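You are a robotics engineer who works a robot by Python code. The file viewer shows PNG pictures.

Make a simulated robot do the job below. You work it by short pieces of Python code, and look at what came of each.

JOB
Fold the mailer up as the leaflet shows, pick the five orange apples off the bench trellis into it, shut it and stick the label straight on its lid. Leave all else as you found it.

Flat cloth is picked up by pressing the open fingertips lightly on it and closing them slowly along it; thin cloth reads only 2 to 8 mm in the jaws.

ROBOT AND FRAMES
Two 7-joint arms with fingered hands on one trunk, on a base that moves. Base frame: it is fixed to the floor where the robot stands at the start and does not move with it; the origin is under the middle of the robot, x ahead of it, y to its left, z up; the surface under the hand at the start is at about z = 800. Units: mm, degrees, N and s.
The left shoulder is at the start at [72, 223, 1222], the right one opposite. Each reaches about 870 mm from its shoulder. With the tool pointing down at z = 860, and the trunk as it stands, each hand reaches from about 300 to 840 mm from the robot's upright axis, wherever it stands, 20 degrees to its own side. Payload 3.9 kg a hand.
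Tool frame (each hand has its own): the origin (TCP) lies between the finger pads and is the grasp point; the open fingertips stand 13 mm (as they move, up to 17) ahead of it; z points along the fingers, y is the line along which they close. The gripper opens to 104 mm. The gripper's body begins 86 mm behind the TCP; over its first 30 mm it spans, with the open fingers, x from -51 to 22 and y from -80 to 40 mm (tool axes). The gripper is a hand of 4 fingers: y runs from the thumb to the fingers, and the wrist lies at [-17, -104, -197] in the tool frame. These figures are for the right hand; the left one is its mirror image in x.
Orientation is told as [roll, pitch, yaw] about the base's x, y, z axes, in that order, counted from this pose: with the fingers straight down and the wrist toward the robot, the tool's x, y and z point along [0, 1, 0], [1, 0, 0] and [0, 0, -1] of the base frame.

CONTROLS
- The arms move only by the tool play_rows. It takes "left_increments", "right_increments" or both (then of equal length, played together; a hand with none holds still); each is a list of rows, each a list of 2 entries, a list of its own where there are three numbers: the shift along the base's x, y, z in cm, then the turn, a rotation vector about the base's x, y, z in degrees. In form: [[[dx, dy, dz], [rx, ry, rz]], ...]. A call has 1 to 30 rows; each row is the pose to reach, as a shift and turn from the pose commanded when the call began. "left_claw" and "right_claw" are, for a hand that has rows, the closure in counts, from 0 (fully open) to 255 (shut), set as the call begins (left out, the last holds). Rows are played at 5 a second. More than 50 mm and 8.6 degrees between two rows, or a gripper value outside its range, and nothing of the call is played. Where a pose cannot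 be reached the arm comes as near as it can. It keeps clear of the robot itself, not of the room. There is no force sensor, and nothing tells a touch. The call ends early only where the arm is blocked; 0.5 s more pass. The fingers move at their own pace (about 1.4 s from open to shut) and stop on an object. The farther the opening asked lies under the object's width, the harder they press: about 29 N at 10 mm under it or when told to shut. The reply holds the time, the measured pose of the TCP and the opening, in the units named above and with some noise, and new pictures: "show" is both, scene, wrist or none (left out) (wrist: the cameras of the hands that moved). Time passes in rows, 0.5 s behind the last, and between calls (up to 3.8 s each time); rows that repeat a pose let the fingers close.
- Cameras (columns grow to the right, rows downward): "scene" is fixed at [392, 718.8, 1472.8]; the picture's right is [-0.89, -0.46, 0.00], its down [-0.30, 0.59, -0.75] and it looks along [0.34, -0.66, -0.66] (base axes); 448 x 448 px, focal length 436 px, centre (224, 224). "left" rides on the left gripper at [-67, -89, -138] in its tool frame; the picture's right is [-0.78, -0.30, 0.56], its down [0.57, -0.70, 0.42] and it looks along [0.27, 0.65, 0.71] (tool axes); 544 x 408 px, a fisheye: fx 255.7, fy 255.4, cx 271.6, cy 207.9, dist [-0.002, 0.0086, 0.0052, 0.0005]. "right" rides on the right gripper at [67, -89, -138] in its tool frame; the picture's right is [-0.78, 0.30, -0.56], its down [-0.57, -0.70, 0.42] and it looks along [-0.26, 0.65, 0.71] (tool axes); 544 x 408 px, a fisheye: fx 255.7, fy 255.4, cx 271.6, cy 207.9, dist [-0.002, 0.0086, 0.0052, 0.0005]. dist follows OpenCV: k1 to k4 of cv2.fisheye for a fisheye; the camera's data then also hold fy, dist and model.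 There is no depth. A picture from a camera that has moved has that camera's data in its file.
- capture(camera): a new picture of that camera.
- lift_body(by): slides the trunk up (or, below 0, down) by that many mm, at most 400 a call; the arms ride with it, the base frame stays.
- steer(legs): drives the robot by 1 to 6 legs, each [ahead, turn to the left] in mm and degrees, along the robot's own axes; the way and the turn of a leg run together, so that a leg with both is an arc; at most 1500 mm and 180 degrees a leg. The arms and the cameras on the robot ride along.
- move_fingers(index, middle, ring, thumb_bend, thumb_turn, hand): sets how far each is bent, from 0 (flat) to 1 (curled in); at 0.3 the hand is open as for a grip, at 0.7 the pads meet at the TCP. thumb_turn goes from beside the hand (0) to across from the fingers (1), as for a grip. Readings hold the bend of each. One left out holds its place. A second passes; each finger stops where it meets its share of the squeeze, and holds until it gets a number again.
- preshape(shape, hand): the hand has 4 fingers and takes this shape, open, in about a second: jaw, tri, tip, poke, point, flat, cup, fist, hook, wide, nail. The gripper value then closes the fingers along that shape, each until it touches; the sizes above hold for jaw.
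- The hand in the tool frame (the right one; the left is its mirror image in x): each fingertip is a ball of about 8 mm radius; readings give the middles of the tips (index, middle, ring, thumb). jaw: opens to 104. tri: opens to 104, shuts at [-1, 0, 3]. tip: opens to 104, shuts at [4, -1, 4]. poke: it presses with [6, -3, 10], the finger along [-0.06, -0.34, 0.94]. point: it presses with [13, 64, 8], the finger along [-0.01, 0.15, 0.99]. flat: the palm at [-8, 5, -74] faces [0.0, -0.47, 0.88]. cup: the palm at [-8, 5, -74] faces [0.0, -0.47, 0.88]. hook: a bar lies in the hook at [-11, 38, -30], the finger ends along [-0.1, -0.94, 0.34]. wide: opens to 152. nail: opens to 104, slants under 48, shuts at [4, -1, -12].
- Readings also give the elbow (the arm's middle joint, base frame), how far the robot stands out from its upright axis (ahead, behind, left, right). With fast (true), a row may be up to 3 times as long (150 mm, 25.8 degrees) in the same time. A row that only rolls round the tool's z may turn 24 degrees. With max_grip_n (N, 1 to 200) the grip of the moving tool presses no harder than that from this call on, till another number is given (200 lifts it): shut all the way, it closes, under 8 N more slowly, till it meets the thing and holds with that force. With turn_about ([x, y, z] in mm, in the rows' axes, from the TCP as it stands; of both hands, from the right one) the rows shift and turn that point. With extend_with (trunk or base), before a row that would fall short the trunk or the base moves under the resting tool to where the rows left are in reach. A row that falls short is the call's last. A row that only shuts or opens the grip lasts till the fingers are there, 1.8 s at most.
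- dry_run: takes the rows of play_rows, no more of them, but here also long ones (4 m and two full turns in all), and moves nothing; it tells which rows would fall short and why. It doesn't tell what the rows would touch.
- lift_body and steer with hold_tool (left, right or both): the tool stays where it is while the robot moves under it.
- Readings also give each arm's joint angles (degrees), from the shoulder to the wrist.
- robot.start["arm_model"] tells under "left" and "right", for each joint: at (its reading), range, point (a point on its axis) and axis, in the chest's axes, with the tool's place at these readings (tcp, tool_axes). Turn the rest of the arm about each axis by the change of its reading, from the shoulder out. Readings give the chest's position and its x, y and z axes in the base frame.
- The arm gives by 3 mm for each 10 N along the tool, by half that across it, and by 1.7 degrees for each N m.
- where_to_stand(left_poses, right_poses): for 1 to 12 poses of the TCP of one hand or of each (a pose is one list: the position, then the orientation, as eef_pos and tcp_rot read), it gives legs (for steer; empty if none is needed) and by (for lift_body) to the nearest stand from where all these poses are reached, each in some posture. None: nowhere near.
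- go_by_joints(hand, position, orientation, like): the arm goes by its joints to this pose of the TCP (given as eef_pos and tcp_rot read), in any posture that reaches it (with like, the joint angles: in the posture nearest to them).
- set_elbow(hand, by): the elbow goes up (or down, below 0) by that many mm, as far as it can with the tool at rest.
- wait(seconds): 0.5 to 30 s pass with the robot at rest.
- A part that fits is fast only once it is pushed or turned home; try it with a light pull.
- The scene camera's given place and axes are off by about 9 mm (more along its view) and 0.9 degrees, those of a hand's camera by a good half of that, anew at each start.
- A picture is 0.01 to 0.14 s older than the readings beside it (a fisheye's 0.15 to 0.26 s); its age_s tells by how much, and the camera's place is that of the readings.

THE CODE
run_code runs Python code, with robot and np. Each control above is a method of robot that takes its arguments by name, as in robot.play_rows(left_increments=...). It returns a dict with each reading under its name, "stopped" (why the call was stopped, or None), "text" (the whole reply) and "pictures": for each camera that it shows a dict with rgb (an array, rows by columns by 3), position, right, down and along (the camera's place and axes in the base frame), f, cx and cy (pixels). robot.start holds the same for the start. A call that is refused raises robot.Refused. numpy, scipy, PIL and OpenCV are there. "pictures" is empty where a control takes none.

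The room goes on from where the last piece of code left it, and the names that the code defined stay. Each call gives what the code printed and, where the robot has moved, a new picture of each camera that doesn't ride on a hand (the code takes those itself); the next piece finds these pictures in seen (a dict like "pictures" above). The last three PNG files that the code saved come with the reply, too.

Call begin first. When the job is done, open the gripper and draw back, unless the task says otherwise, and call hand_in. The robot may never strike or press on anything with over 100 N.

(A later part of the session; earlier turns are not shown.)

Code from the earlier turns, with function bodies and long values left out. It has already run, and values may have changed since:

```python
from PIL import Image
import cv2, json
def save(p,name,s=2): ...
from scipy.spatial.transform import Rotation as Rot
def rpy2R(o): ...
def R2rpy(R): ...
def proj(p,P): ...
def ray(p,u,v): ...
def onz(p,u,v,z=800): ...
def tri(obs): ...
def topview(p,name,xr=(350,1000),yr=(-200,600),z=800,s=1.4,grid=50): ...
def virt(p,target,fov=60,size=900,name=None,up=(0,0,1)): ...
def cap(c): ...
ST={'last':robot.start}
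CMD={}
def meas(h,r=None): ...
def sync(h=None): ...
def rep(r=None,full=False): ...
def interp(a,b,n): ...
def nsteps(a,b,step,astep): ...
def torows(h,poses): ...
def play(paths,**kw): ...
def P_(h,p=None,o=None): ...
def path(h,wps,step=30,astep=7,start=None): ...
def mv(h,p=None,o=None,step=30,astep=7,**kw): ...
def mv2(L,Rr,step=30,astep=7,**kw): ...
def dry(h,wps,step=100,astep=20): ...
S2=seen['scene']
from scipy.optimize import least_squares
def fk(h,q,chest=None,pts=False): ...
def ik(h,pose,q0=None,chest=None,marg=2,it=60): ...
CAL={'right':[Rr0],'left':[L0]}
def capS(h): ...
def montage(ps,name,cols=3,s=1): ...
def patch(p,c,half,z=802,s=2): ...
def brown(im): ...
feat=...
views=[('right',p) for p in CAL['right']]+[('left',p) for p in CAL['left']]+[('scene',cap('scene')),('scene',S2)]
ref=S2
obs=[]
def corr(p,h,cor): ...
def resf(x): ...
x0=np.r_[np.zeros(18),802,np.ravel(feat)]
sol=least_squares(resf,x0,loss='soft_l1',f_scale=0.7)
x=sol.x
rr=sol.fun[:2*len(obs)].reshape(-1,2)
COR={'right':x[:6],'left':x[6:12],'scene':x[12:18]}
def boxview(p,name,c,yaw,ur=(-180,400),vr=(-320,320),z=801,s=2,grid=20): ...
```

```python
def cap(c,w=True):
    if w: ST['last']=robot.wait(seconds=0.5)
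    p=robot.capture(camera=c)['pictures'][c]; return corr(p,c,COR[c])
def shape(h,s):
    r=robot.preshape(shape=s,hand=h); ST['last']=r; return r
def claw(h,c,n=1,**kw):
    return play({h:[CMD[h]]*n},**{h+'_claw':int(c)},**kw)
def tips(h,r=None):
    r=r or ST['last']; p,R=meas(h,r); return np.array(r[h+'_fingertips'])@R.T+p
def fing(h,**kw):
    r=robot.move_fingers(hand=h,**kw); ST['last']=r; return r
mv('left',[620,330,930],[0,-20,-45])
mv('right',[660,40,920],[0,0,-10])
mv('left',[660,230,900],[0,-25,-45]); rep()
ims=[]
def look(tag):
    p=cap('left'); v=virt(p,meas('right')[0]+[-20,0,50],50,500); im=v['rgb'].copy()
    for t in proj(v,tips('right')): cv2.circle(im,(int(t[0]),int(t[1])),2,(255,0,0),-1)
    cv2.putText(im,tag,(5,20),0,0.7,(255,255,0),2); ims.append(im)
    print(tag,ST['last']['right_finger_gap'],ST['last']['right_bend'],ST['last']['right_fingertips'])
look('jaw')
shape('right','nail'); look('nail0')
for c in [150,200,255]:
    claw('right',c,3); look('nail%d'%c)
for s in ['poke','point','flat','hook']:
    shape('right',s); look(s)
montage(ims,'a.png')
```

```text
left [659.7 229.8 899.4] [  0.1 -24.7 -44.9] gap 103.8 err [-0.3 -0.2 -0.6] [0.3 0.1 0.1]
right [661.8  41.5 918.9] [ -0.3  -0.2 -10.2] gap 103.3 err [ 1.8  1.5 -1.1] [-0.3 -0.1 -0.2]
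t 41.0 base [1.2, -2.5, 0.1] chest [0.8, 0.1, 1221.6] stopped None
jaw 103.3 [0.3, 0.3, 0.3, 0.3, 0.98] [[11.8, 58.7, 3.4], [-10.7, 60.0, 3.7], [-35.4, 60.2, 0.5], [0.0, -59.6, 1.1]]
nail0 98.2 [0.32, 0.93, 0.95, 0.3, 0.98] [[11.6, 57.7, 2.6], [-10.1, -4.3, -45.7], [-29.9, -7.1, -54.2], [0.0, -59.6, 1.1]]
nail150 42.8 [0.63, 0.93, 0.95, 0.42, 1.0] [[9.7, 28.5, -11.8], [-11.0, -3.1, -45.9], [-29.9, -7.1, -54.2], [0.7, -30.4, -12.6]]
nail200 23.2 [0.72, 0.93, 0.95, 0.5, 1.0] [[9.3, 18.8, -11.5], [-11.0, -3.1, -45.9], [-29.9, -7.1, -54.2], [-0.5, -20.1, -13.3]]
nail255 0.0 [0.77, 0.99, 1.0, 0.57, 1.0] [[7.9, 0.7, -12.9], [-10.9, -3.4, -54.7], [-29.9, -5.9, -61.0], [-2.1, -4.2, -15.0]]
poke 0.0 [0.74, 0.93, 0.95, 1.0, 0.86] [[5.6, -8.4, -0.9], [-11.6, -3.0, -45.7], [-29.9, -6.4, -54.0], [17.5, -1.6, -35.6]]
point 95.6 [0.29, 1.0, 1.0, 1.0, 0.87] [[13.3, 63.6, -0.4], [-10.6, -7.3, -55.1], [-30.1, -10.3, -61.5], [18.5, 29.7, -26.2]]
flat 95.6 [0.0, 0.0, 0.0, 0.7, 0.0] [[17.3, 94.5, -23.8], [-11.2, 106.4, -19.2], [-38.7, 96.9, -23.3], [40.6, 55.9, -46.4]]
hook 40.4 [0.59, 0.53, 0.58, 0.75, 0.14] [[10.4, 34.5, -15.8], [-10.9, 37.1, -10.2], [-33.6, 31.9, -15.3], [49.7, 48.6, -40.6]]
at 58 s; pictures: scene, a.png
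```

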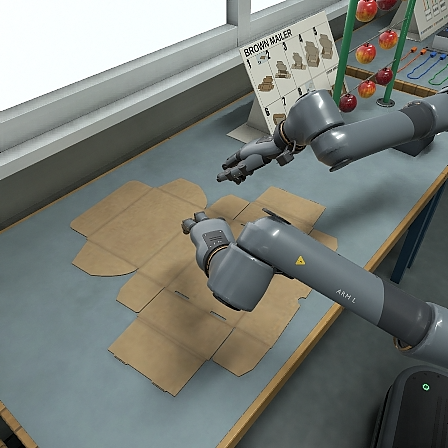

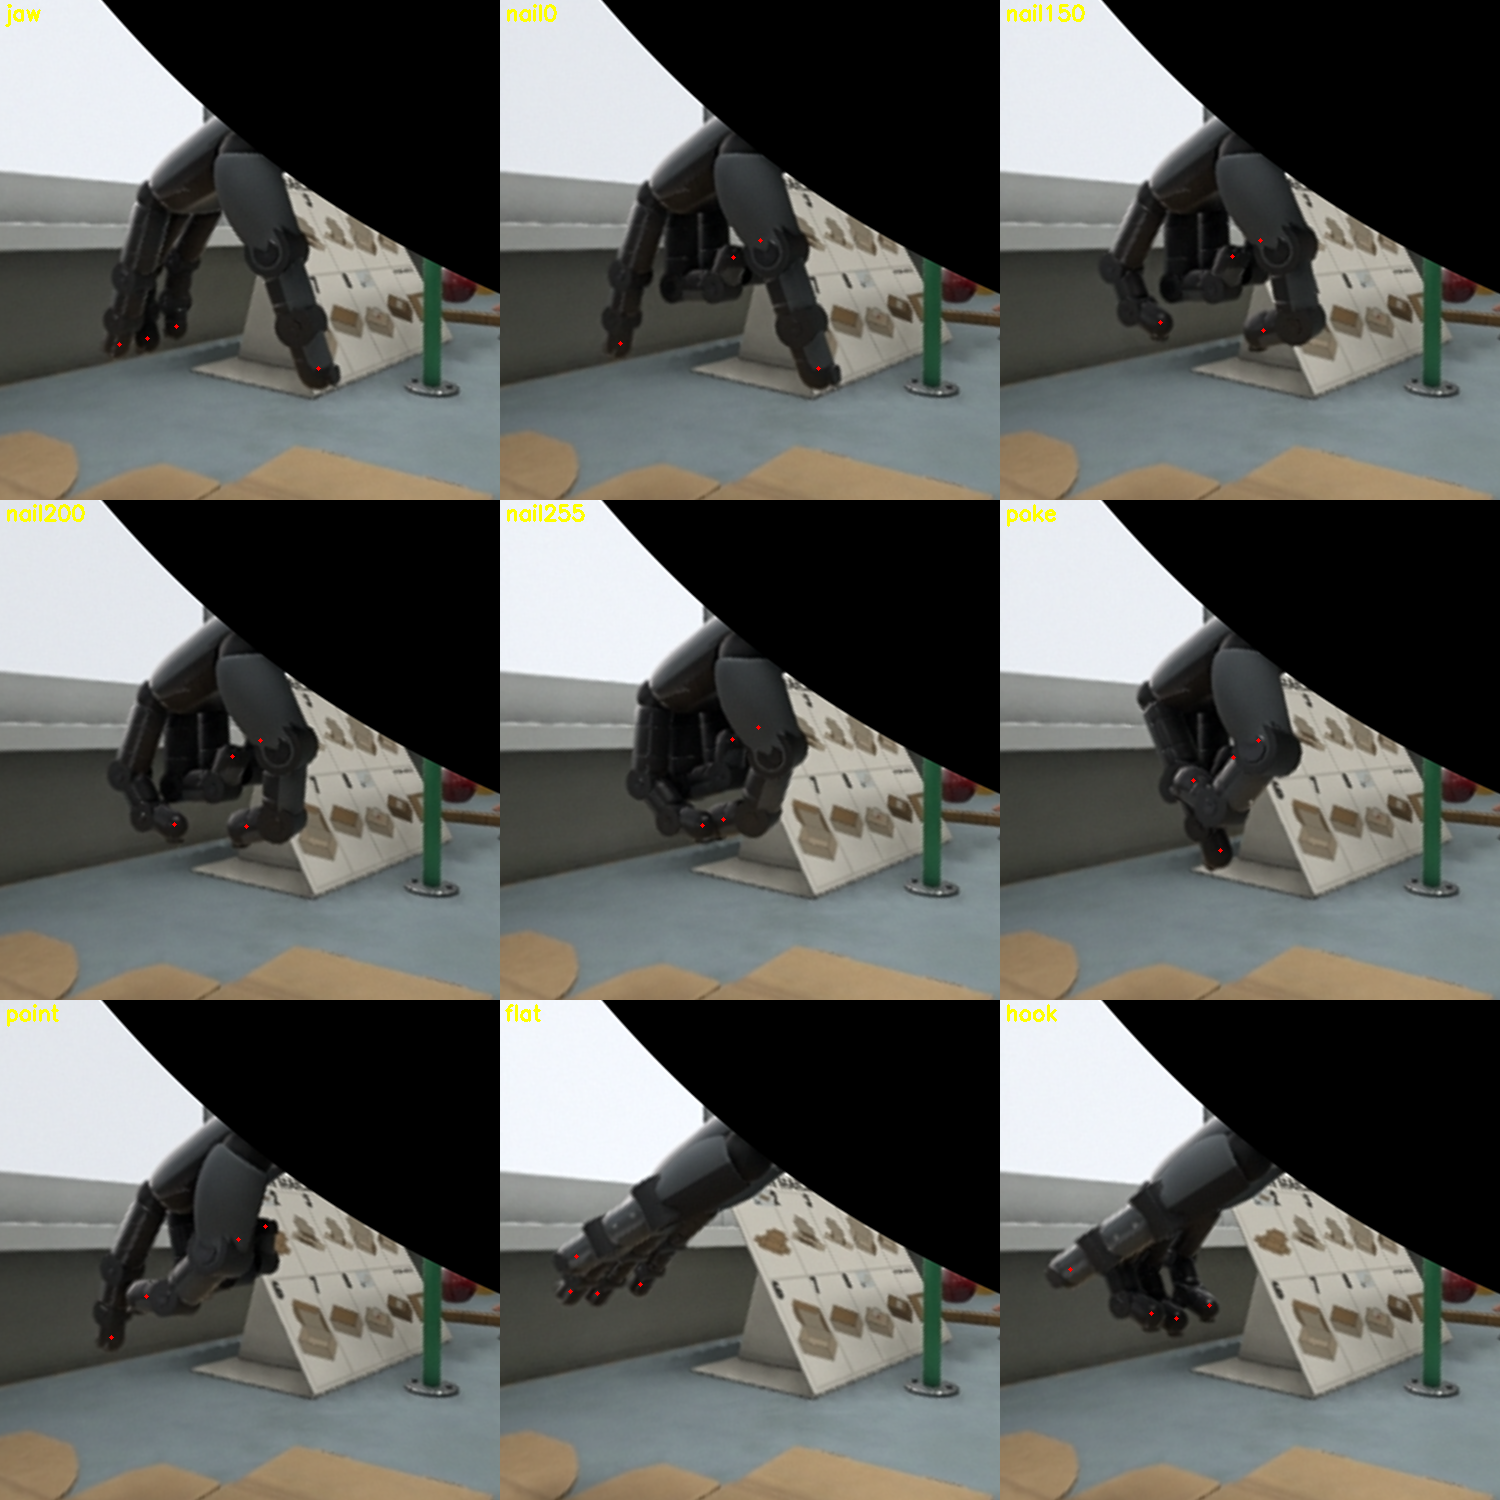

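```python
shape('right','jaw')
FT=[]
for b in [0,0.1,0.2,0.3,0.4,0.5,0.6,0.7,0.8,0.9,1.0]:
    r=fing('right',index=b,middle=b,ring=b,thumb_bend=0.1,thumb_turn=1.0); FT.append((b,r['right_bend'],r['right_fingertips'])); print(b,r['right_bend'],r['right_fingertips'])
fing('right',index=0.1,middle=0.1,ring=0.1)
TT=[]
for b in [0,0.1,0.2,0.3,0.4,0.5,0.6,0.7,0.8,0.9,1.0]:
    r=fing('right',thumb_bend=b,thumb_turn=1.0); TT.append((b,r['right_bend'],r['right_fingertips'])); print(b,r['right_bend'],r['right_fingertips'][3])
shape('right','jaw')
for c in [0,50,100,150,200,230,255]:
    claw('right',c,2); r=ST['last']; print(c,r['right_finger_gap'],r['right_bend'],r['right_fingertips'])
shape('right','nail')
for c in [100,120,135,150]:
    claw('right',c,2); r=ST['last']; print(c,r['right_finger_gap'],r['right_bend'],r['right_fingertips'])
p=cap('right'); virt(p,meas('right')[0]+[0,0,10],40,900,'a.png')
p=cap('left'); virt(p,meas('right')[0]+[0,0,20],25,900,'b.png');
```

```text
0 [0.18, 0.06, 0.01, 0.16, 0.96] [[14.3, 73.6, -5.0], [-10.9, 99.1, -13.9], [-38.8, 96.2, -24.1], [0.9, -71.9, -3.9]]
0.1 [0.09, 0.1, 0.1, 0.14, 0.96] [[15.4, 85.8, -12.9], [-10.6, 92.4, -6.1], [-36.5, 86.5, -13.0], [1.3, -73.5, -4.3]]
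0.2 [0.19, 0.2, 0.2, 0.13, 0.96] [[14.6, 73.1, -3.9], [-11.1, 76.3, -0.1], [-36.3, 73.7, -4.7], [0.8, -73.6, -5.1]]
0.3 [0.31, 0.3, 0.3, 0.12, 0.96] [[12.3, 59.4, 3.4], [-11.5, 60.2, 3.8], [-34.6, 59.9, 0.0], [1.0, -74.1, -5.0]]
0.4 [0.4, 0.4, 0.4, 0.12, 0.96] [[10.6, 46.3, 4.1], [-11.1, 47.1, 3.4], [-34.1, 47.4, -0.1], [1.0, -74.1, -5.0]]
0.5 [0.5, 0.5, 0.5, 0.11, 0.96] [[10.8, 33.9, 3.3], [-10.3, 34.4, 3.5], [-31.5, 34.8, 0.2], [1.0, -74.1, -5.0]]
0.6 [0.6, 0.6, 0.6, 0.11, 0.96] [[9.4, 20.9, 3.5], [-10.8, 21.3, 4.0], [-31.3, 21.2, 0.4], [1.0, -74.1, -5.0]]
0.7 [0.69, 0.7, 0.7, 0.11, 0.96] [[7.2, 8.4, 3.7], [-11.3, 7.6, 3.5], [-30.9, 7.5, -0.2], [1.0, -74.1, -5.0]]
0.8 [0.76, 0.79, 0.79, 0.1, 0.96] [[6.3, -6.4, -6.4], [-11.4, -8.3, -12.1], [-29.3, -9.6, -16.0], [1.0, -74.1, -5.0]]
0.9 [0.84, 0.89, 0.89, 0.1, 0.96] [[6.0, -14.5, -23.1], [-11.4, -13.7, -35.3], [-29.2, -17.7, -39.8], [1.0, -74.1, -5.0]]
1.0 [0.92, 0.99, 0.99, 0.09, 0.96] [[6.9, -15.1, -42.2], [-10.9, -8.8, -54.8], [-30.3, -11.0, -60.7], [1.0, -74.1, -5.0]]
0 [0.33, 0.38, 0.45, 0.0, 0.95] [2.1, -78.5, -7.7]
0.1 [0.15, 0.2, 0.24, 0.07, 0.96] [0.4, -75.4, -5.3]
0.2 [0.1, 0.1, 0.11, 0.27, 0.97] [0.9, -67.9, -1.4]
0.3 [0.1, 0.1, 0.11, 0.32, 0.97] [0.5, -59.4, 0.9]
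0.4 [0.1, 0.1, 0.11, 0.2, 0.99] [-0.7, -53.4, 2.4]
0.5 [0.1, 0.1, 0.11, 0.14, 1.0] [-1.5, -51.6, 3.1]
0.6 [0.1, 0.1, 0.11, 0.1, 1.0] [-3.3, -41.6, 5.2]
0.7 [0.1, 0.1, 0.11, 0.82, 1.0] [-1.4, -18.5, 6.0]
0.8 [0.1, 0.1, 0.11, 0.9, 1.0] [0.9, -10.3, 3.8]
0.9 [0.1, 0.1, 0.11, 0.92, 1.0] [5.2, 11.8, -5.8]
1.0 [0.1, 0.1, 0.11, 1.0, 1.0] [11.5, 34.5, -33.5]
0 103.4 [0.3, 0.3, 0.3, 0.3, 0.98] [[11.4, 58.5, 3.1], [-10.9, 60.1, 4.8], [-35.3, 60.2, -0.1], [0.2, -59.9, 0.8]]
50 81.3 [0.38, 0.37, 0.37, 0.4, 0.98] [[11.1, 48.9, 3.5], [-11.2, 50.9, 4.2], [-33.6, 49.5, 0.3], [0.1, -49.9, 3.6]]
100 62.5 [0.45, 0.46, 0.46, 0.47, 0.99] [[10.3, 40.4, 4.6], [-11.0, 39.9, 4.0], [-32.9, 39.9, 0.5], [-0.2, -40.4, 3.3]]
150 42.7 [0.53, 0.53, 0.53, 0.53, 1.0] [[9.0, 29.0, 4.3], [-10.9, 29.7, 3.9], [-32.1, 28.9, 1.3], [0.5, -30.3, 3.1]]
200 20.8 [0.62, 0.62, 0.61, 0.62, 1.0] [[8.2, 17.5, 2.8], [-10.9, 19.2, 4.2], [-31.2, 19.4, 0.7], [-0.4, -18.9, 2.8]]
230 11.1 [0.71, 0.69, 0.66, 0.65, 1.0] [[6.8, 8.4, 1.8], [-11.1, 11.6, 2.1], [-31.1, 13.9, -0.2], [1.2, -5.4, -0.4]]
255 0.3 [0.7, 0.71, 0.71, 0.73, 1.0] [[7.0, 5.5, 3.7], [-10.4, 3.6, 3.6], [-30.0, 4.3, 0.7], [-1.1, -0.6, 1.1]]
100 65.7 [0.59, 0.96, 0.98, 0.5, 1.0] [[9.9, 27.1, -2.1], [-10.6, -3.2, -50.9], [-30.1, -7.5, -58.3], [1.3, -28.2, -0.9]]
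120 55.3 [0.55, 0.93, 0.95, 0.4, 1.0] [[10.3, 34.2, -7.0], [-11.0, -4.3, -45.3], [-30.0, -6.9, -53.0], [0.7, -35.5, -8.0]]
135 41.2 [0.64, 0.94, 0.96, 0.42, 1.0] [[10.0, 27.8, -10.4], [-11.3, -3.7, -46.6], [-30.7, -7.1, -55.0], [0.5, -28.9, -11.9]]
150 42.9 [0.63, 0.93, 0.95, 0.41, 1.0] [[10.0, 27.8, -10.4], [-10.8, -4.2, -45.9], [-30.2, -7.1, -54.0], [1.6, -29.3, -13.5]]
at 101 s; pictures: scene, a.png, b.png
```

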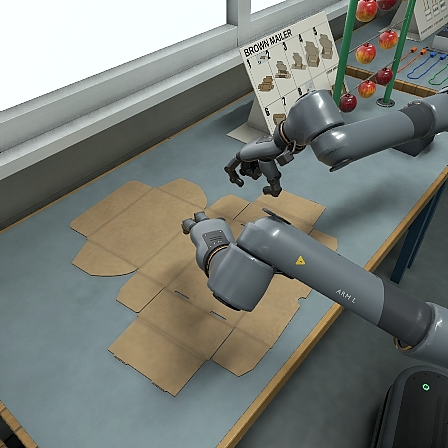

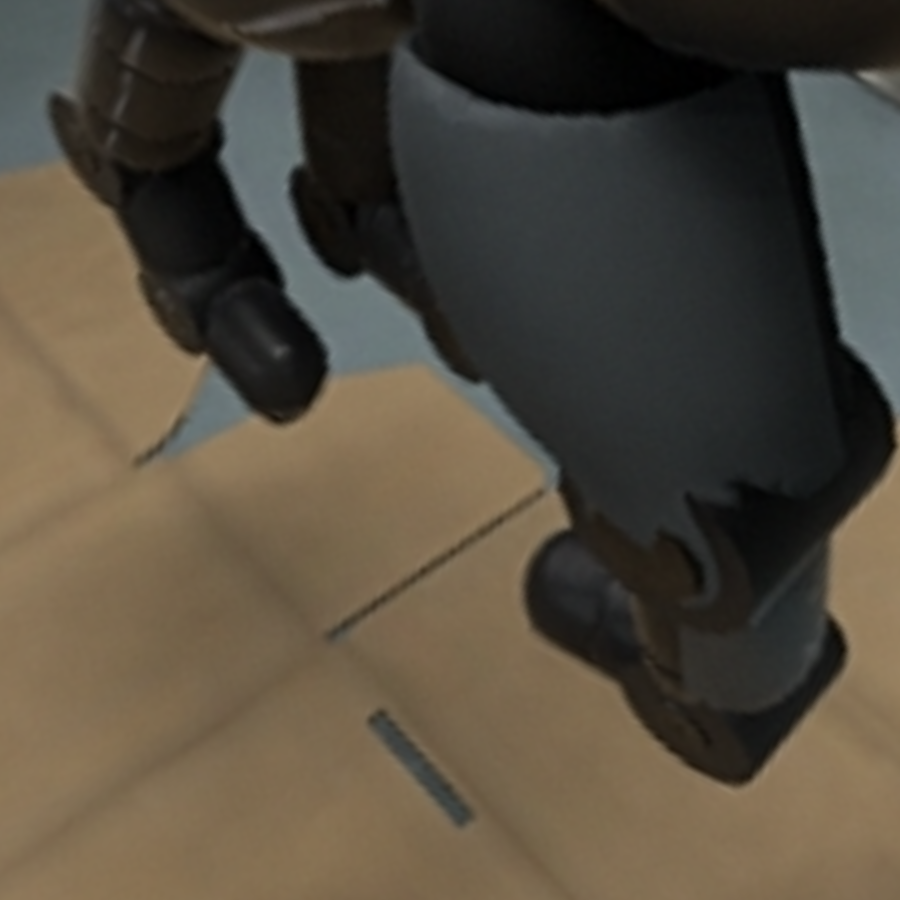

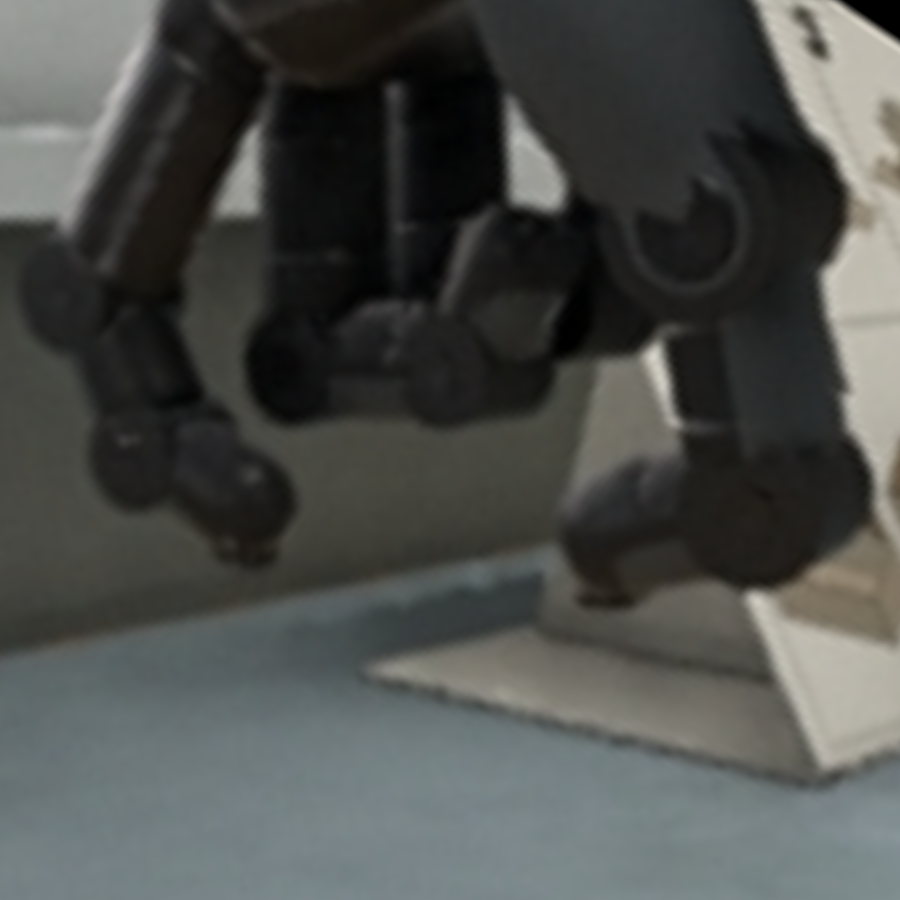

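```python
BOX={'c':np.array([651.3,159.4,800.]),'yaw':-8.0}
ANG={k:0. for k in 'F B FL FR BL BR SL SR PL PR IL IR LID WL WR T'.split()}
def Rz(a): return Rot.from_euler('z',a,degrees=True).as_matrix()
def B2W(p): return np.array(p,float)@Rz(BOX['yaw']).T+BOX['c']
def W2B(p): return (np.array(p,float)-BOX['c'])@Rz(BOX['yaw'])
def BO(o): return Rz(BOX['yaw'])@rpy2R(o)
def mir(P): return [(u,-v) for u,v in P]
PAN={'base':(None,None,None,[(-81.5,-125),(81.5,-125),(81.5,125),(-81.5,125)]),
 'F':('base',(-81.5,0),(0,1),[(-81.5,122.5),(-160,122.5),(-160,11),(-150,0),(-160,-11),(-160,-122.5),(-81.5,-122.5)]),
 'B':('base',(81.5,0),(0,-1),[(81.5,122.5),(159.5,122.5),(159.5,-122.5),(81.5,-122.5)]),
 'LID':('B',(159.5,0),(0,-1),[(159.5,115),(318,115),(318,-115),(159.5,-115)]),
 'T':('LID',(318,0),(0,-1),[(318,110.5),(377,110.5),(387,106),(391,97),(391,-97),(387,-106),(377,-110.5),(318,-110.5)])}
for s,n in [(1,'L'),(-1,'R')]:
    f=(lambda P:P) if s==1 else mir
    PAN['F'+n]=('F',(0,122.5*s),(s,0),f([(-84,122.5),(-84,201),(-143,201),(-155,176),(-158,122.5)]))
    PAN['B'+n]=('B',(0,122.5*s),(s,0),f([(84,122.5),(84,201),(142,201),(154,176),(157,122.5)]))
    PAN['S'+n]=('base',(0,125*s),(s,0),f([(-82.5,125),(-82.5,204),(82.5,204),(82.5,125)]))
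    PAN['P'+n]=('S'+n,(0,204*s),(s,0),f([(-79,204),(-79,211),(79,211),(79,204)]))
    PAN['I'+n]=('P'+n,(0,211*s),(s,0),f([(-79,211),(-76,287.5),(-58,287.5),(-58,290),(-29,290),(-29,287.5),(29,287.5),(29,290),(58,290),(58,287.5),(76,287.5),(79,211)]))
    PAN['W'+n]=('LID',(0,115*s),(s,0),f([(160,115),(164,132),(176,149),(198,167),(229,184),(287,184),(311,115)]))
def panT(k,ang=None):
    ang=ang or ANG
    par,pt,ax,_=PAN[k]
    if par is None: return np.eye(3),np.zeros(3)
    R,t=panT(par,ang); Ri=Rot.from_rotvec(np.array([*ax,0.])*np.radians(ang[k])).as_matrix(); p=np.array([*pt,1.5])
    return R@Ri, t+R@(p-Ri@p)
def panP(k,uv,ang=None,w=1.5):
    R,t=panT(k,ang); uv=np.atleast_2d(np.array(uv,float)); return B2W(np.c_[uv,np.full(len(uv),w)]@R.T+t)
SLOTS=[[(a*27,b*117),(a*60,b*117),(a*60,b*122),(a*27,b*122)] for a in(1,-1) for b in (1,-1)]
def overlay(p,name=None,s=2,ang=None,keys=None,pts=None):
    im=cv2.resize(p['rgb'],None,fx=s,fy=s,interpolation=cv2.INTER_CUBIC)
    polys=[(k,PAN[k][3]) for k in (keys or PAN)]+[('base',sl) for sl in SLOTS]
    for k,poly in polys:
        P=panP(k,poly,ang); P=np.vstack([np.linspace(P[i],P[(i+1)%len(P)],8) for i in range(len(P))])
        uv=proj(p,P)
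        if np.isfinite(uv).all(): cv2.polylines(im,[np.int32(((uv+0.5)*s-0.5)*16)],False,(0,255,0),1,cv2.LINE_AA,4)
    if pts is not None:
        for t in proj(p,pts):
            if np.isfinite(t).all(): cv2.circle(im,(int(t[0]*s),int(t[1]*s)),2,(255,0,0),-1)
    if name: Image.fromarray(im).save(name)
    return im
overlay(corr(CAL['right'][2],'right',COR['right']),'a.png');overlay(corr(CAL['left'][4],'left',COR['left']),'b.png')
mv('right',[600,-100,950],[0,0,-8])
mv('left',B2W([20,60,100]),BO([0,0,-70])); rep(full=True)
```

```text
left [677.3 216.  899. ] [  0.    0.1 -78. ] gap 103.8 err [-2.2 -0.  -1. ] [0.1 0.  0. ]
   j [49.3, 22.9, -6.1, 55.6, 60.9, -90.2, -67.7] elb [323.4, 295.7, 1078.9] bend [0.3, 0.3, 0.3, 0.3, 0.98] tips [[-11.5, 59.6, 3.5], [10.8, 59.0, 3.6], [35.0, 60.8, -0.4], [0.2, -60.5, 1.7]]
right [601.2 -98.6 949.7] [-0.1 -0.3 -8.3] gap 42.9 err [ 1.2  1.4 -0.3] [-0.1 -0.3 -0.3]
   j [37.0, 34.0, -44.3, 108.2, 17.6, -89.5, 64.0] elb [270.6, -346.6, 1039.7] bend [0.63, 0.93, 0.95, 0.41, 1.0] tips [[10.0, 27.8, -10.4], [-10.8, -4.2, -45.9], [-30.2, -7.1, -54.0], [0.2, -29.7, -13.3]]
t 104.7 base [1.2, -2.5, 0.1] chest [0.9, 0.4, 1222.5] stopped None
at 105 s; pictures: scene, a.png, b.png
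```

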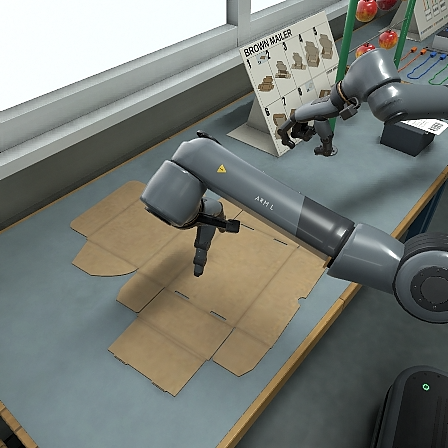

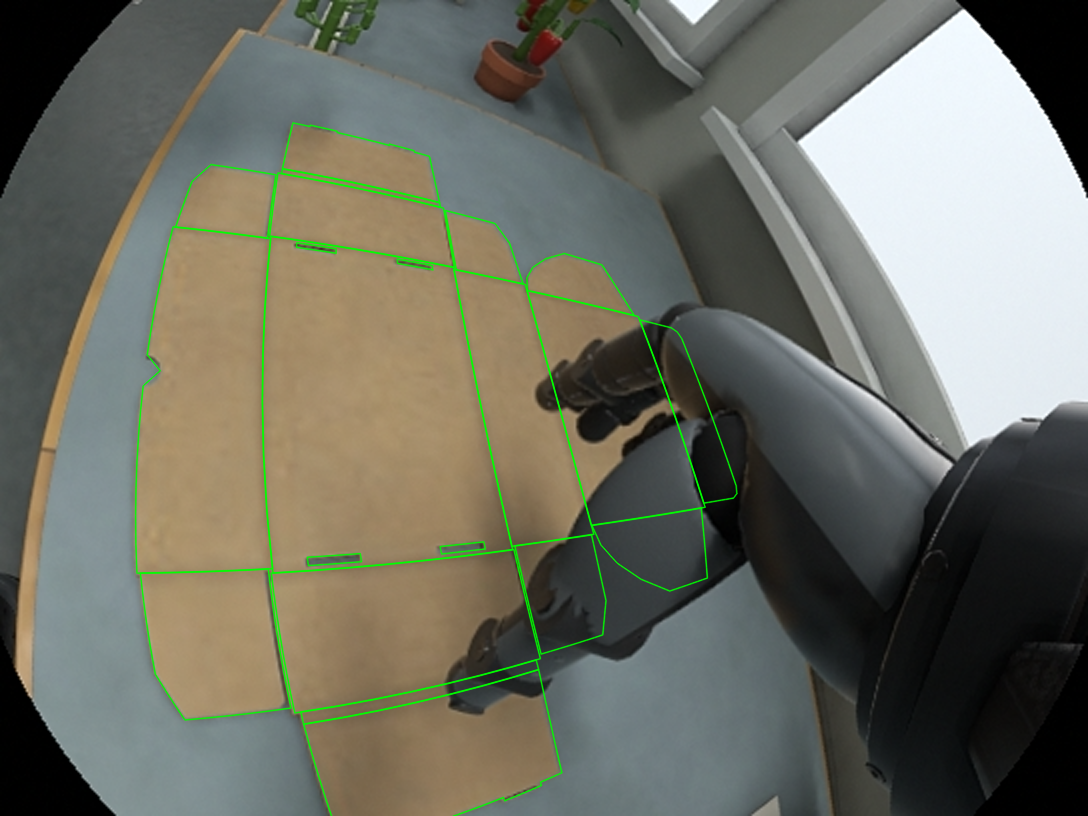

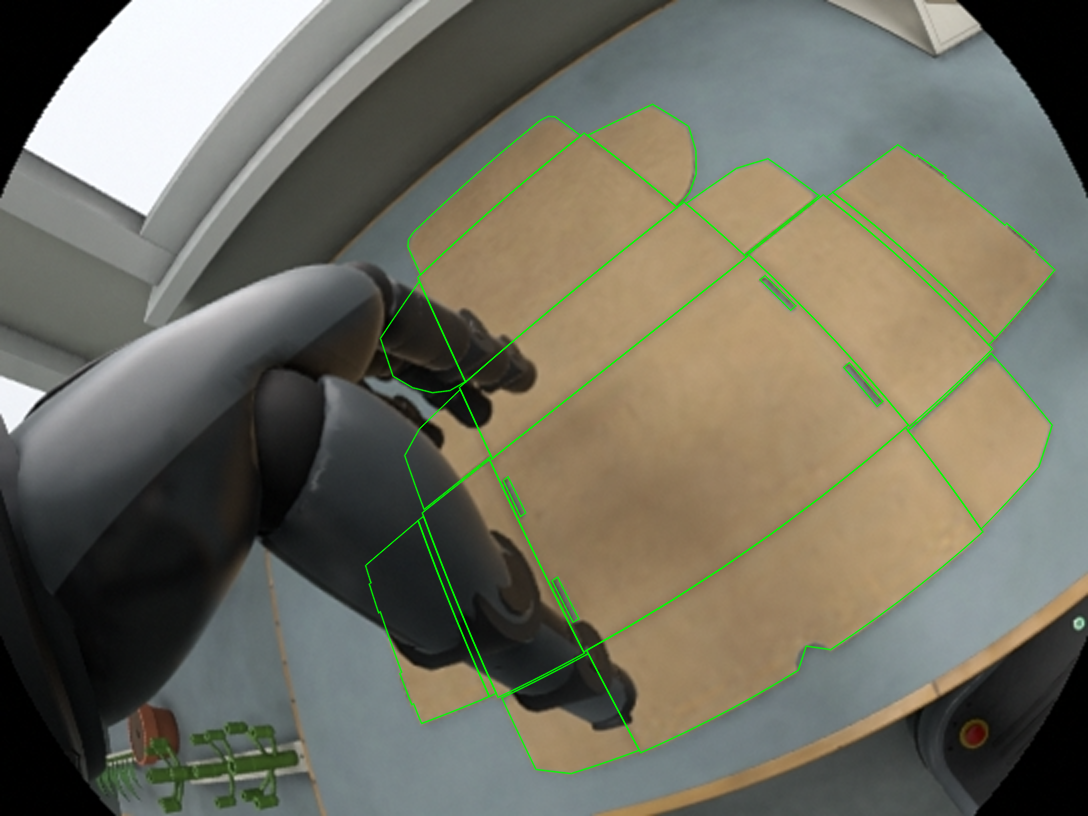

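```python
claw('left',100,2)
mv('left',B2W([10,65,30]),BO([0,0,-70]),step=20)
for z in [824,821,819,817,815,813,811,809]:
    p=CMD['left'][0].copy();p[2]=z; mv('left',p); ST['last']=robot.wait(seconds=0.5)
    m=meas('left')[0]; print(z,m,m-p,ST['last']['left_tcp_rot'],tips('left')[:,2],ST['last']['left_finger_gap'])
    if m[2]-z>2.5: break
```

```text
824 [669.3 222.6 822.7] [-0.9  0.2 -1.3] [0.0, 0.1, -77.9] [818.9 819.5 823.  819.6] 64.2
821 [668.8 221.3 819.2] [-1.4 -1.1 -1.8] [0.0, 0.1, -77.9] [815.4 816.  819.5 816.1] 64.2
819 [669.9 222.7 818.2] [-0.3  0.3 -0.8] [0.0, 0.1, -77.9] [814.4 815.  818.5 815.1] 64.2
817 [669.2 221.8 816. ] [-1.  -0.6 -1. ] [0.0, 0.0, -77.9] [812.3 812.9 816.4 812.8] 64.2
815 [669.4 221.5 815.5] [-0.8 -0.9  0.5] [0.1, 0.0, -77.9] [812.7 812.4 816.  812.3] 63.3
813 [670.6 221.9 815.1] [ 0.4 -0.5  2.1] [0.2, 0.0, -78.0] [810.7 812.  815.6 811.5] 63.7
811 [670.6 222.  815.3] [ 0.4 -0.4  4.3] [0.3, -0.1, -78.0] [812.3 812.3 815.9 812.9] 62.6
at 115 s; pictures: scene
```

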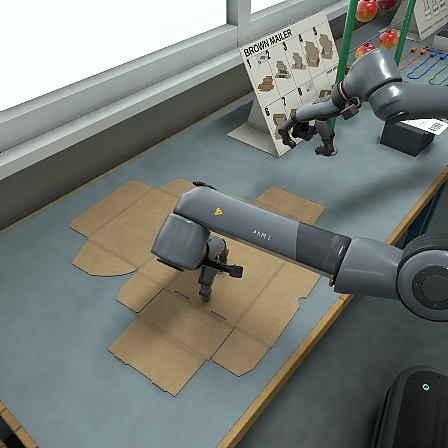

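```python
r=fing('right',index=0,middle=0,ring=0); r=fing('right',index=0,middle=0,ring=0); print(r['right_fingertips'],r['right_bend'])
def tp(h,pt,target,R):  # pose that puts tool point pt at world target
    return (np.array(target,float)-R@np.array(pt,float),R)
NT=np.array([0.5,-29.5,-2.0])
R=BO([0,0,10])
w=[tp('right',NT,B2W([-176,-60,100]),R),tp('right',NT,B2W([-176,-60,15]),R)]
play({'right':path('right',w,step=25)}); rep(full=True)
def touch(h,dz=2,nmax=12,thr=1.6,d=(0,0,-1),verbose=True):
    d=np.array(d,float); ST['last']=robot.wait(seconds=0.5); e0=(meas(h)[0]-CMD[h][0])@d
    for i in range(nmax):
        play({h:[(CMD[h][0]+d*dz,CMD[h][1])]*2}); e=(meas(h)[0]-CMD[h][0])@d
        if verbose: print(CMD[h][0],meas(h)[0],round(e0-e,1),tips(h)[:,2])
        if e0-e>thr: return True
    return False
touch('right')
print(ST['last']['right_fingertips'])
def views(name='a.png',hs=('left','right'),ov=True,s=2):
    out={}
    for k,h in enumerate(hs):
        p=cap(h,w=(k==0)); out[h]=p
        if ov: overlay(p,h+'.png',s=s)
        else: save(p,h+'.png',s)
    return out
V=views(ov=False)
virt(V['right'],tips('right')[3],50,800,'c.png');
```

```text
[[15.4, 95.0, -23.8], [-11.3, 80.4, -7.8], [-36.1, 68.9, -10.9], [0.1, -29.3, -13.6]] [0.0, 0.18, 0.24, 0.41, 1.0]
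left [670.9 222.  815.2] [  0.2   0.1 -78. ] gap 60.6 err [ 0.7 -0.4  4.2] [ 0.1 -0.2 -0. ]
   j [48.5, 20.6, -7.9, 43.6, 61.1, -81.4, -77.4] elb [318.6, 285.0, 1069.9] bend [0.47, 0.47, 0.46, 0.46, 1.0] tips [[-9.9, 38.1, 3.7], [11.3, 38.1, 3.7], [32.9, 39.6, -0.4], [-0.7, -36.8, 3.4]]
right [500.6 126.5 812.2] [ 0.2 -0.3  1.7] gap 112.2 err [ 2.4  1.5 -0.8] [ 0.2 -0.3 -0.3]
   j [39.0, 8.6, -71.9, 87.4, 2.2, -81.7, 81.2] elb [267.0, -215.2, 1002.3] bend [0.0, 0.0, 0.0, 0.41, 1.0] tips [[15.4, 95.0, -23.8], [-10.8, 105.2, -19.5], [-38.7, 97.1, -24.3], [0.1, -29.3, -13.6]]
t 121.8 base [1.2, -2.5, 0.1] chest [-1.6, 0.6, 1220.9] stopped None
[498.2 125.  811. ] [499.6 126.  810.6] 0.2 [835.1 830.8 835.4 824. ]
[498.2 125.  809. ] [500.3 125.9 808.4] 0.0 [832.9 828.6 833.2 821.8]
[498.2 125.  807. ] [500.  125.9 805.1] -1.3 [829.6 825.3 829.9 818.5]
[498.2 125.  805. ] [500.4 126.5 804.5] 0.1 [829.  824.7 829.3 817.9]
[498.2 125.  803. ] [499.7 127.  803. ] 0.6 [827.5 823.2 827.8 816.4]
[498.2 125.  801. ] [499.2 126.6 800. ] -0.4 [824.5 820.2 824.8 813.4]
[498.2 125.  799. ] [499.7 125.6 798.5] 0.1 [823.  818.7 823.3 811.9]
[498.2 125.  797. ] [499.  127.  795.5] -0.9 [820.  815.7 820.3 808.9]
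[498.2 125.  795. ] [499.  127.3 795. ] 0.6 [819.5 815.2 819.8 808.4]
[498.2 125.  793. ] [500.3 126.9 795.6] 3.2 [820.  815.6 820.2 809. ]
[[15.4, 95.0, -23.8], [-10.8, 105.2, -19.5], [-38.7, 97.1, -24.3], [0.1, -29.3, -13.6]]
at 128 s; pictures: scene, left.png, right.png, c.png
```

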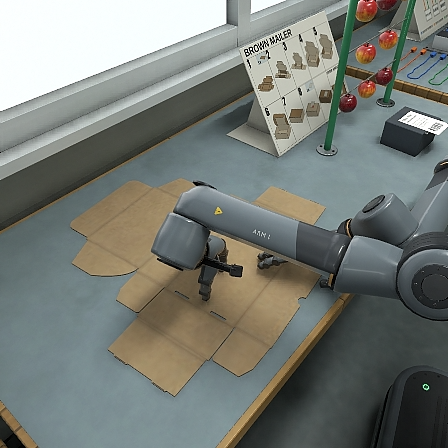

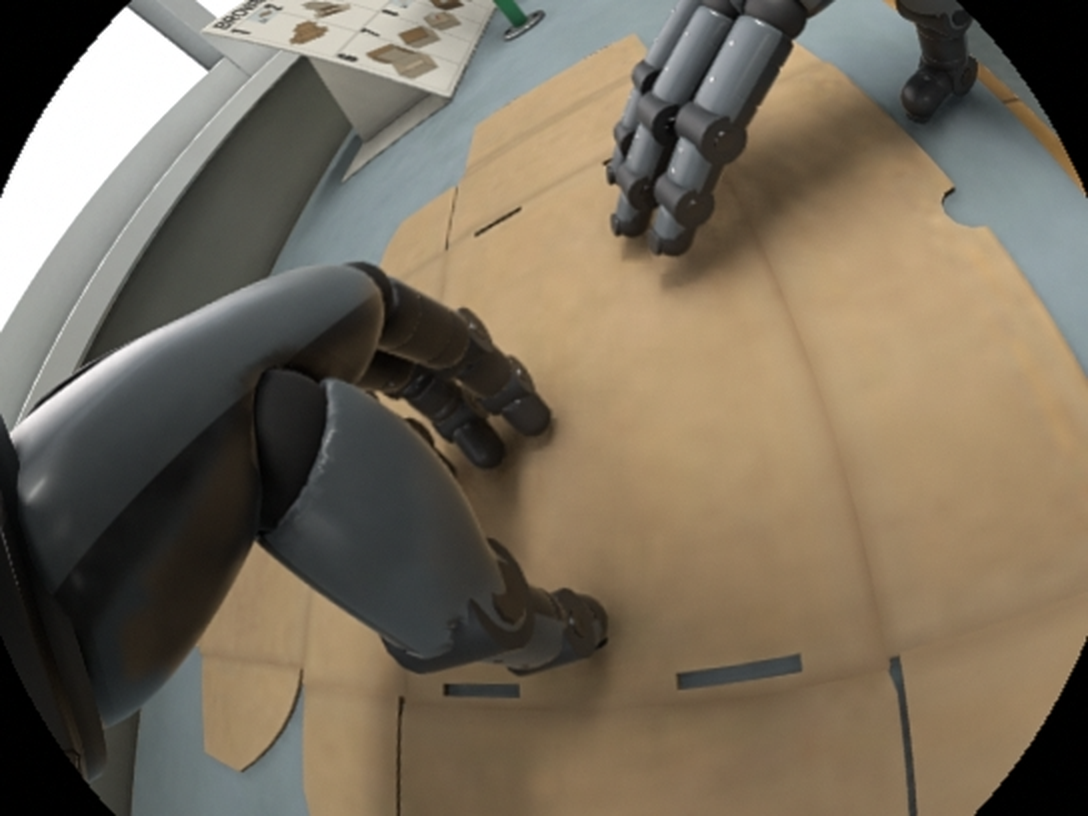

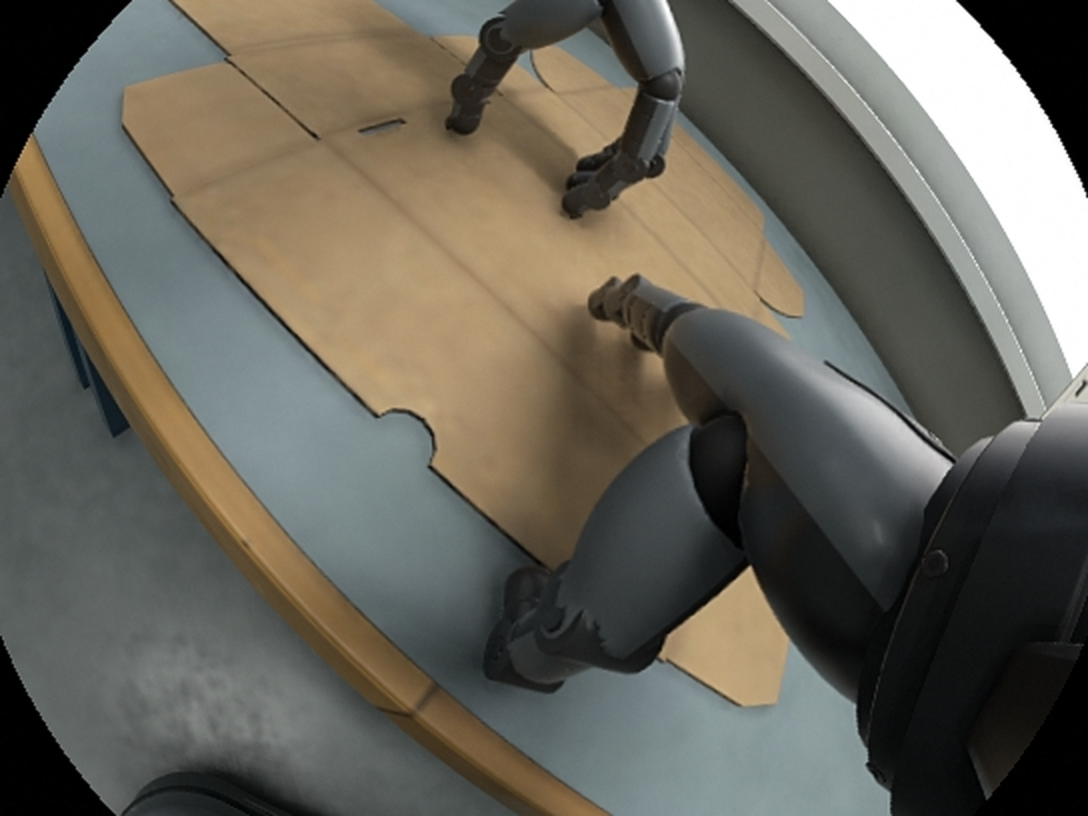

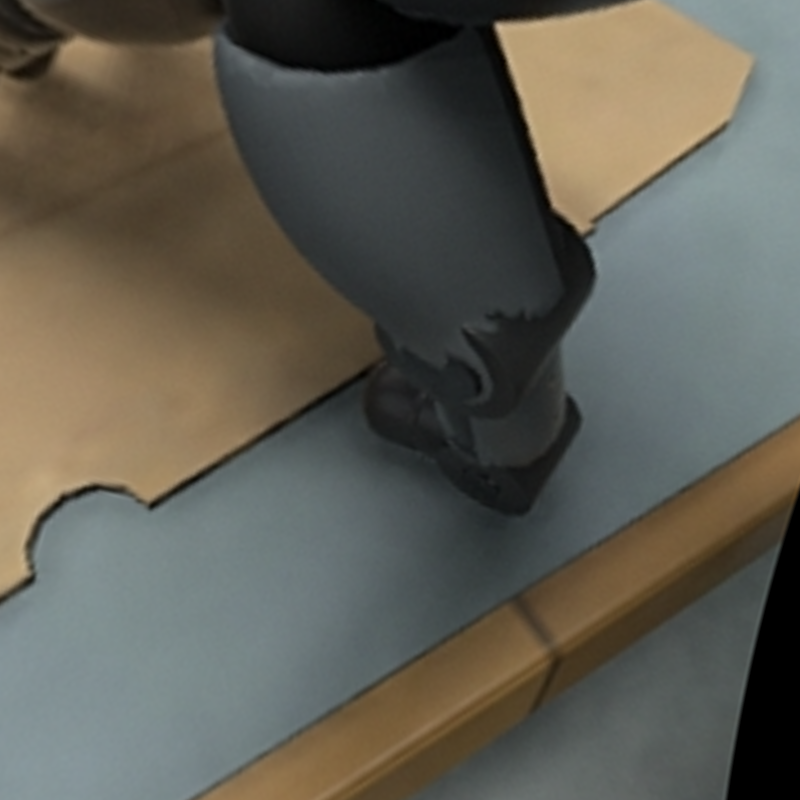

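```python
def mvB(h,d,step=5,hold=1,**kw):
    p=CMD[h][0]+Rz(BOX['yaw'])@np.array(d,float); w=path(h,[(p,CMD[h][1])],step); return play({h:w+[w[-1]]*hold},**kw)
mvB('right',[0,0,0.7])
for i in range(8):
    mvB('right',[2.5,0,0]); print(W2B(CMD['right'][0]),(meas('right')[0]-CMD['right'][0]),W2B(tips('right')[3]),ST['last']['right_fingertips'][3],ST['last']['right_tcp_rot'])
V=views(ov=True)
virt(V['left'],tips('right')[3],30,800,'c.png');
```

```text
[-144.4  -55.4   -6.3] [-0.1  1.5  1.4] [-175.2  -59.4    8.7] [-0.2, -31.0, -13.6] [0.3, 0.0, 1.8]
[-141.9  -55.4   -6.3] [-0.7  3.3  1.5] [-173.5  -57.8    8.7] [-0.2, -31.0, -13.6] [0.2, -0.1, 1.9]
[-139.4  -55.4   -6.3] [-0.7  3.   2.6] [-171.   -58.     9.8] [-0.2, -31.0, -13.6] [0.1, -0.2, 1.9]
[-136.9  -55.4   -6.3] [1.2 2.3 1.1] [-166.9  -57.9    7.7] [0.5, -31.3, -13.0] [0.1, -0.2, 1.9]
[-134.4  -55.4   -6.3] [-0.9  2.8  2. ] [-167.2  -57.3    8.1] [0.9, -31.8, -12.5] [0.1, -0.1, 1.9]
[-131.9  -55.4   -6.3] [-2.   3.2  1.4] [-166.7  -57.3    8. ] [0.9, -32.7, -13.0] [0.1, -0.1, 2.0]
[-129.4  -55.4   -6.3] [-2.   3.8  2. ] [-164.2  -56.7    8.6] [0.9, -32.7, -13.0] [0.1, -0.1, 2.0]
[-126.9  -55.4   -6.3] [-1.   2.5  2.9] [-160.5  -57.9    9.5] [0.9, -32.7, -13.0] [0.1, -0.1, 2.0]
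at 134 s; pictures: scene, left.png, right.png, c.png
```

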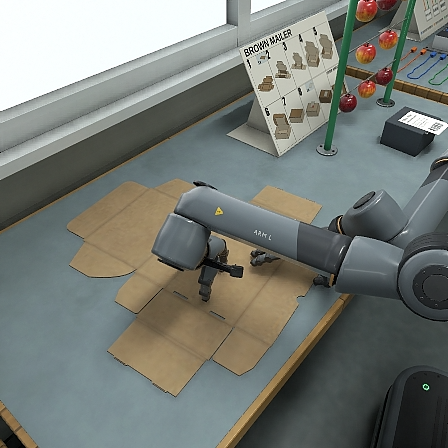

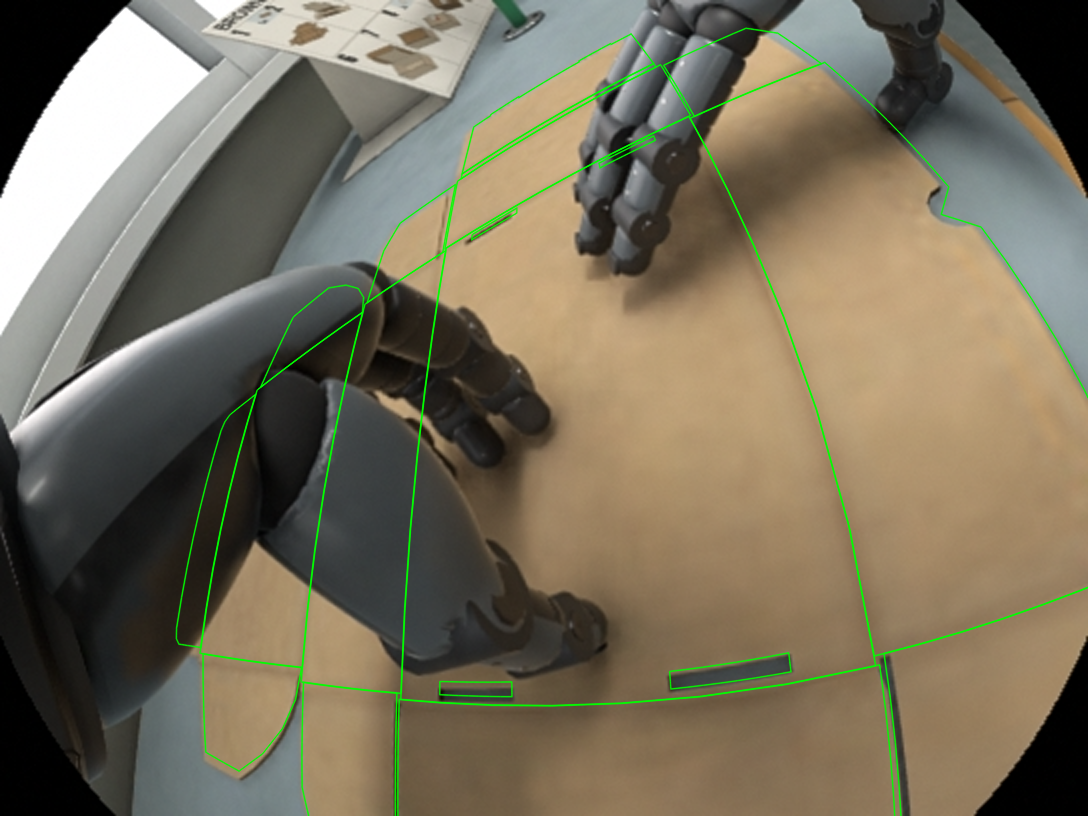

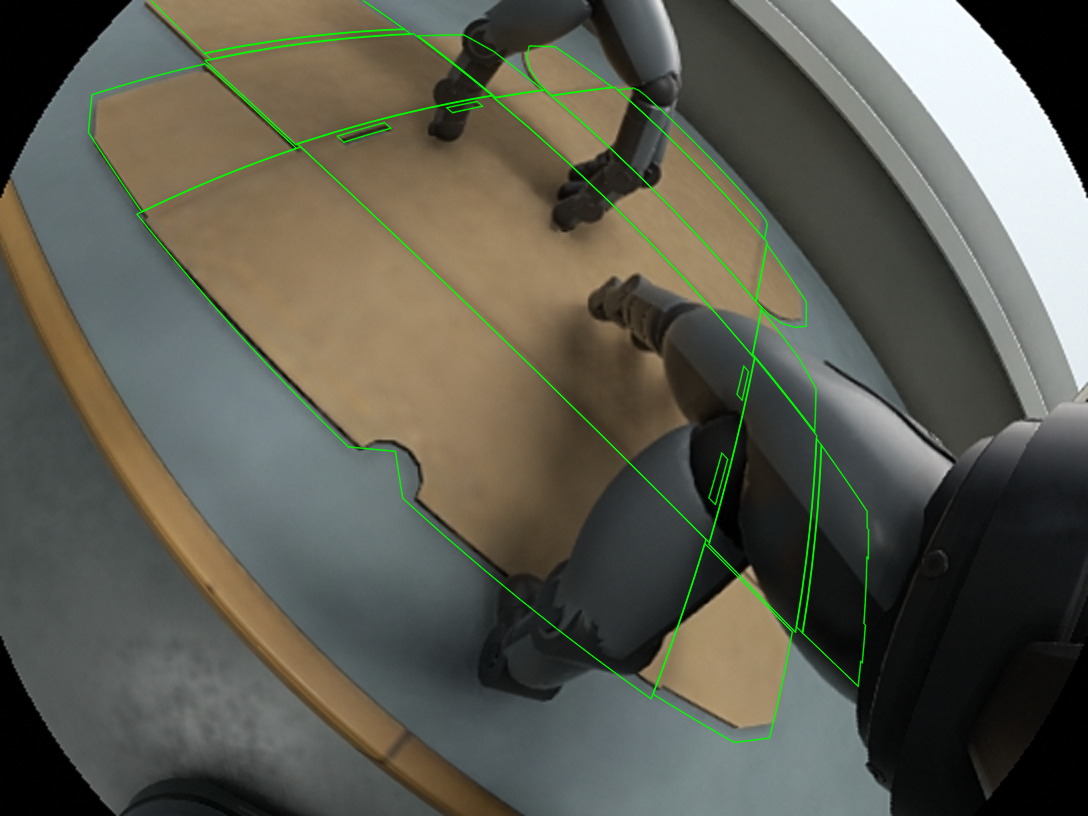

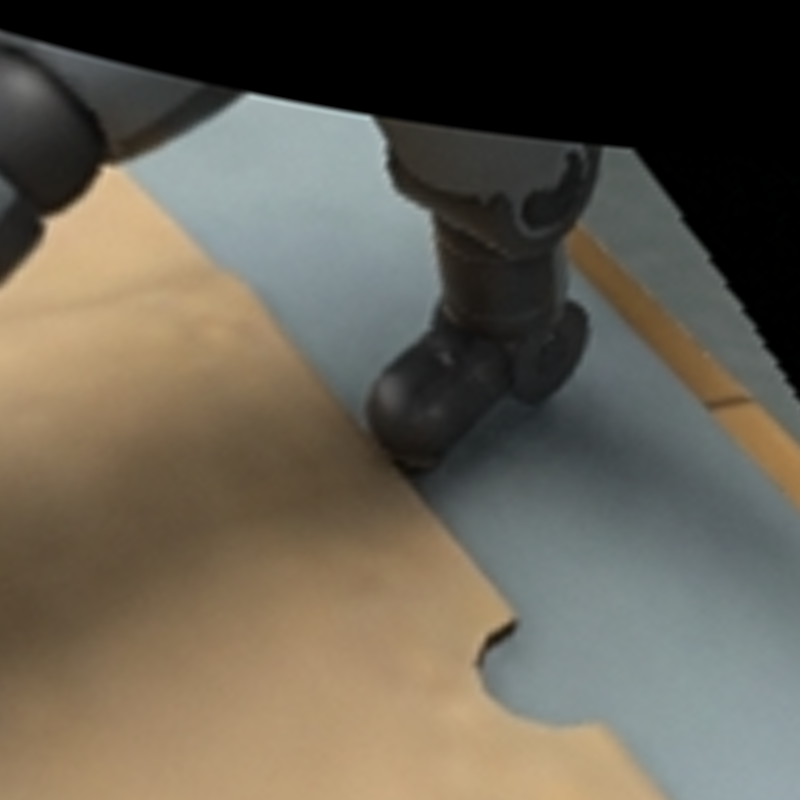

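```python
for d in [[0.5,0,4],[0.5,0,5],[1,0,6]]:
    mvB('right',d,step=3); print((meas('right')[0]-CMD['right'][0]),W2B(tips('right')[3]),ST['last']['right_fingertips'][3])
V=views(ov=True)
virt(V['left'],tips('right')[3],30,800,'c.png');
```

```text
[-0.4  1.6 -1. ] [-159.4  -58.6    9.6] [0.9, -32.7, -13.0]
[ 0.4  1.7 -1.9] [-158.7  -57.3   12.5] [2.0, -33.1, -11.9]
[1.9 2.  0. ] [-153.7  -58.6   21.2] [-0.2, -30.8, -12.7]
at 137 s; pictures: scene, left.png, right.png, c.png
```

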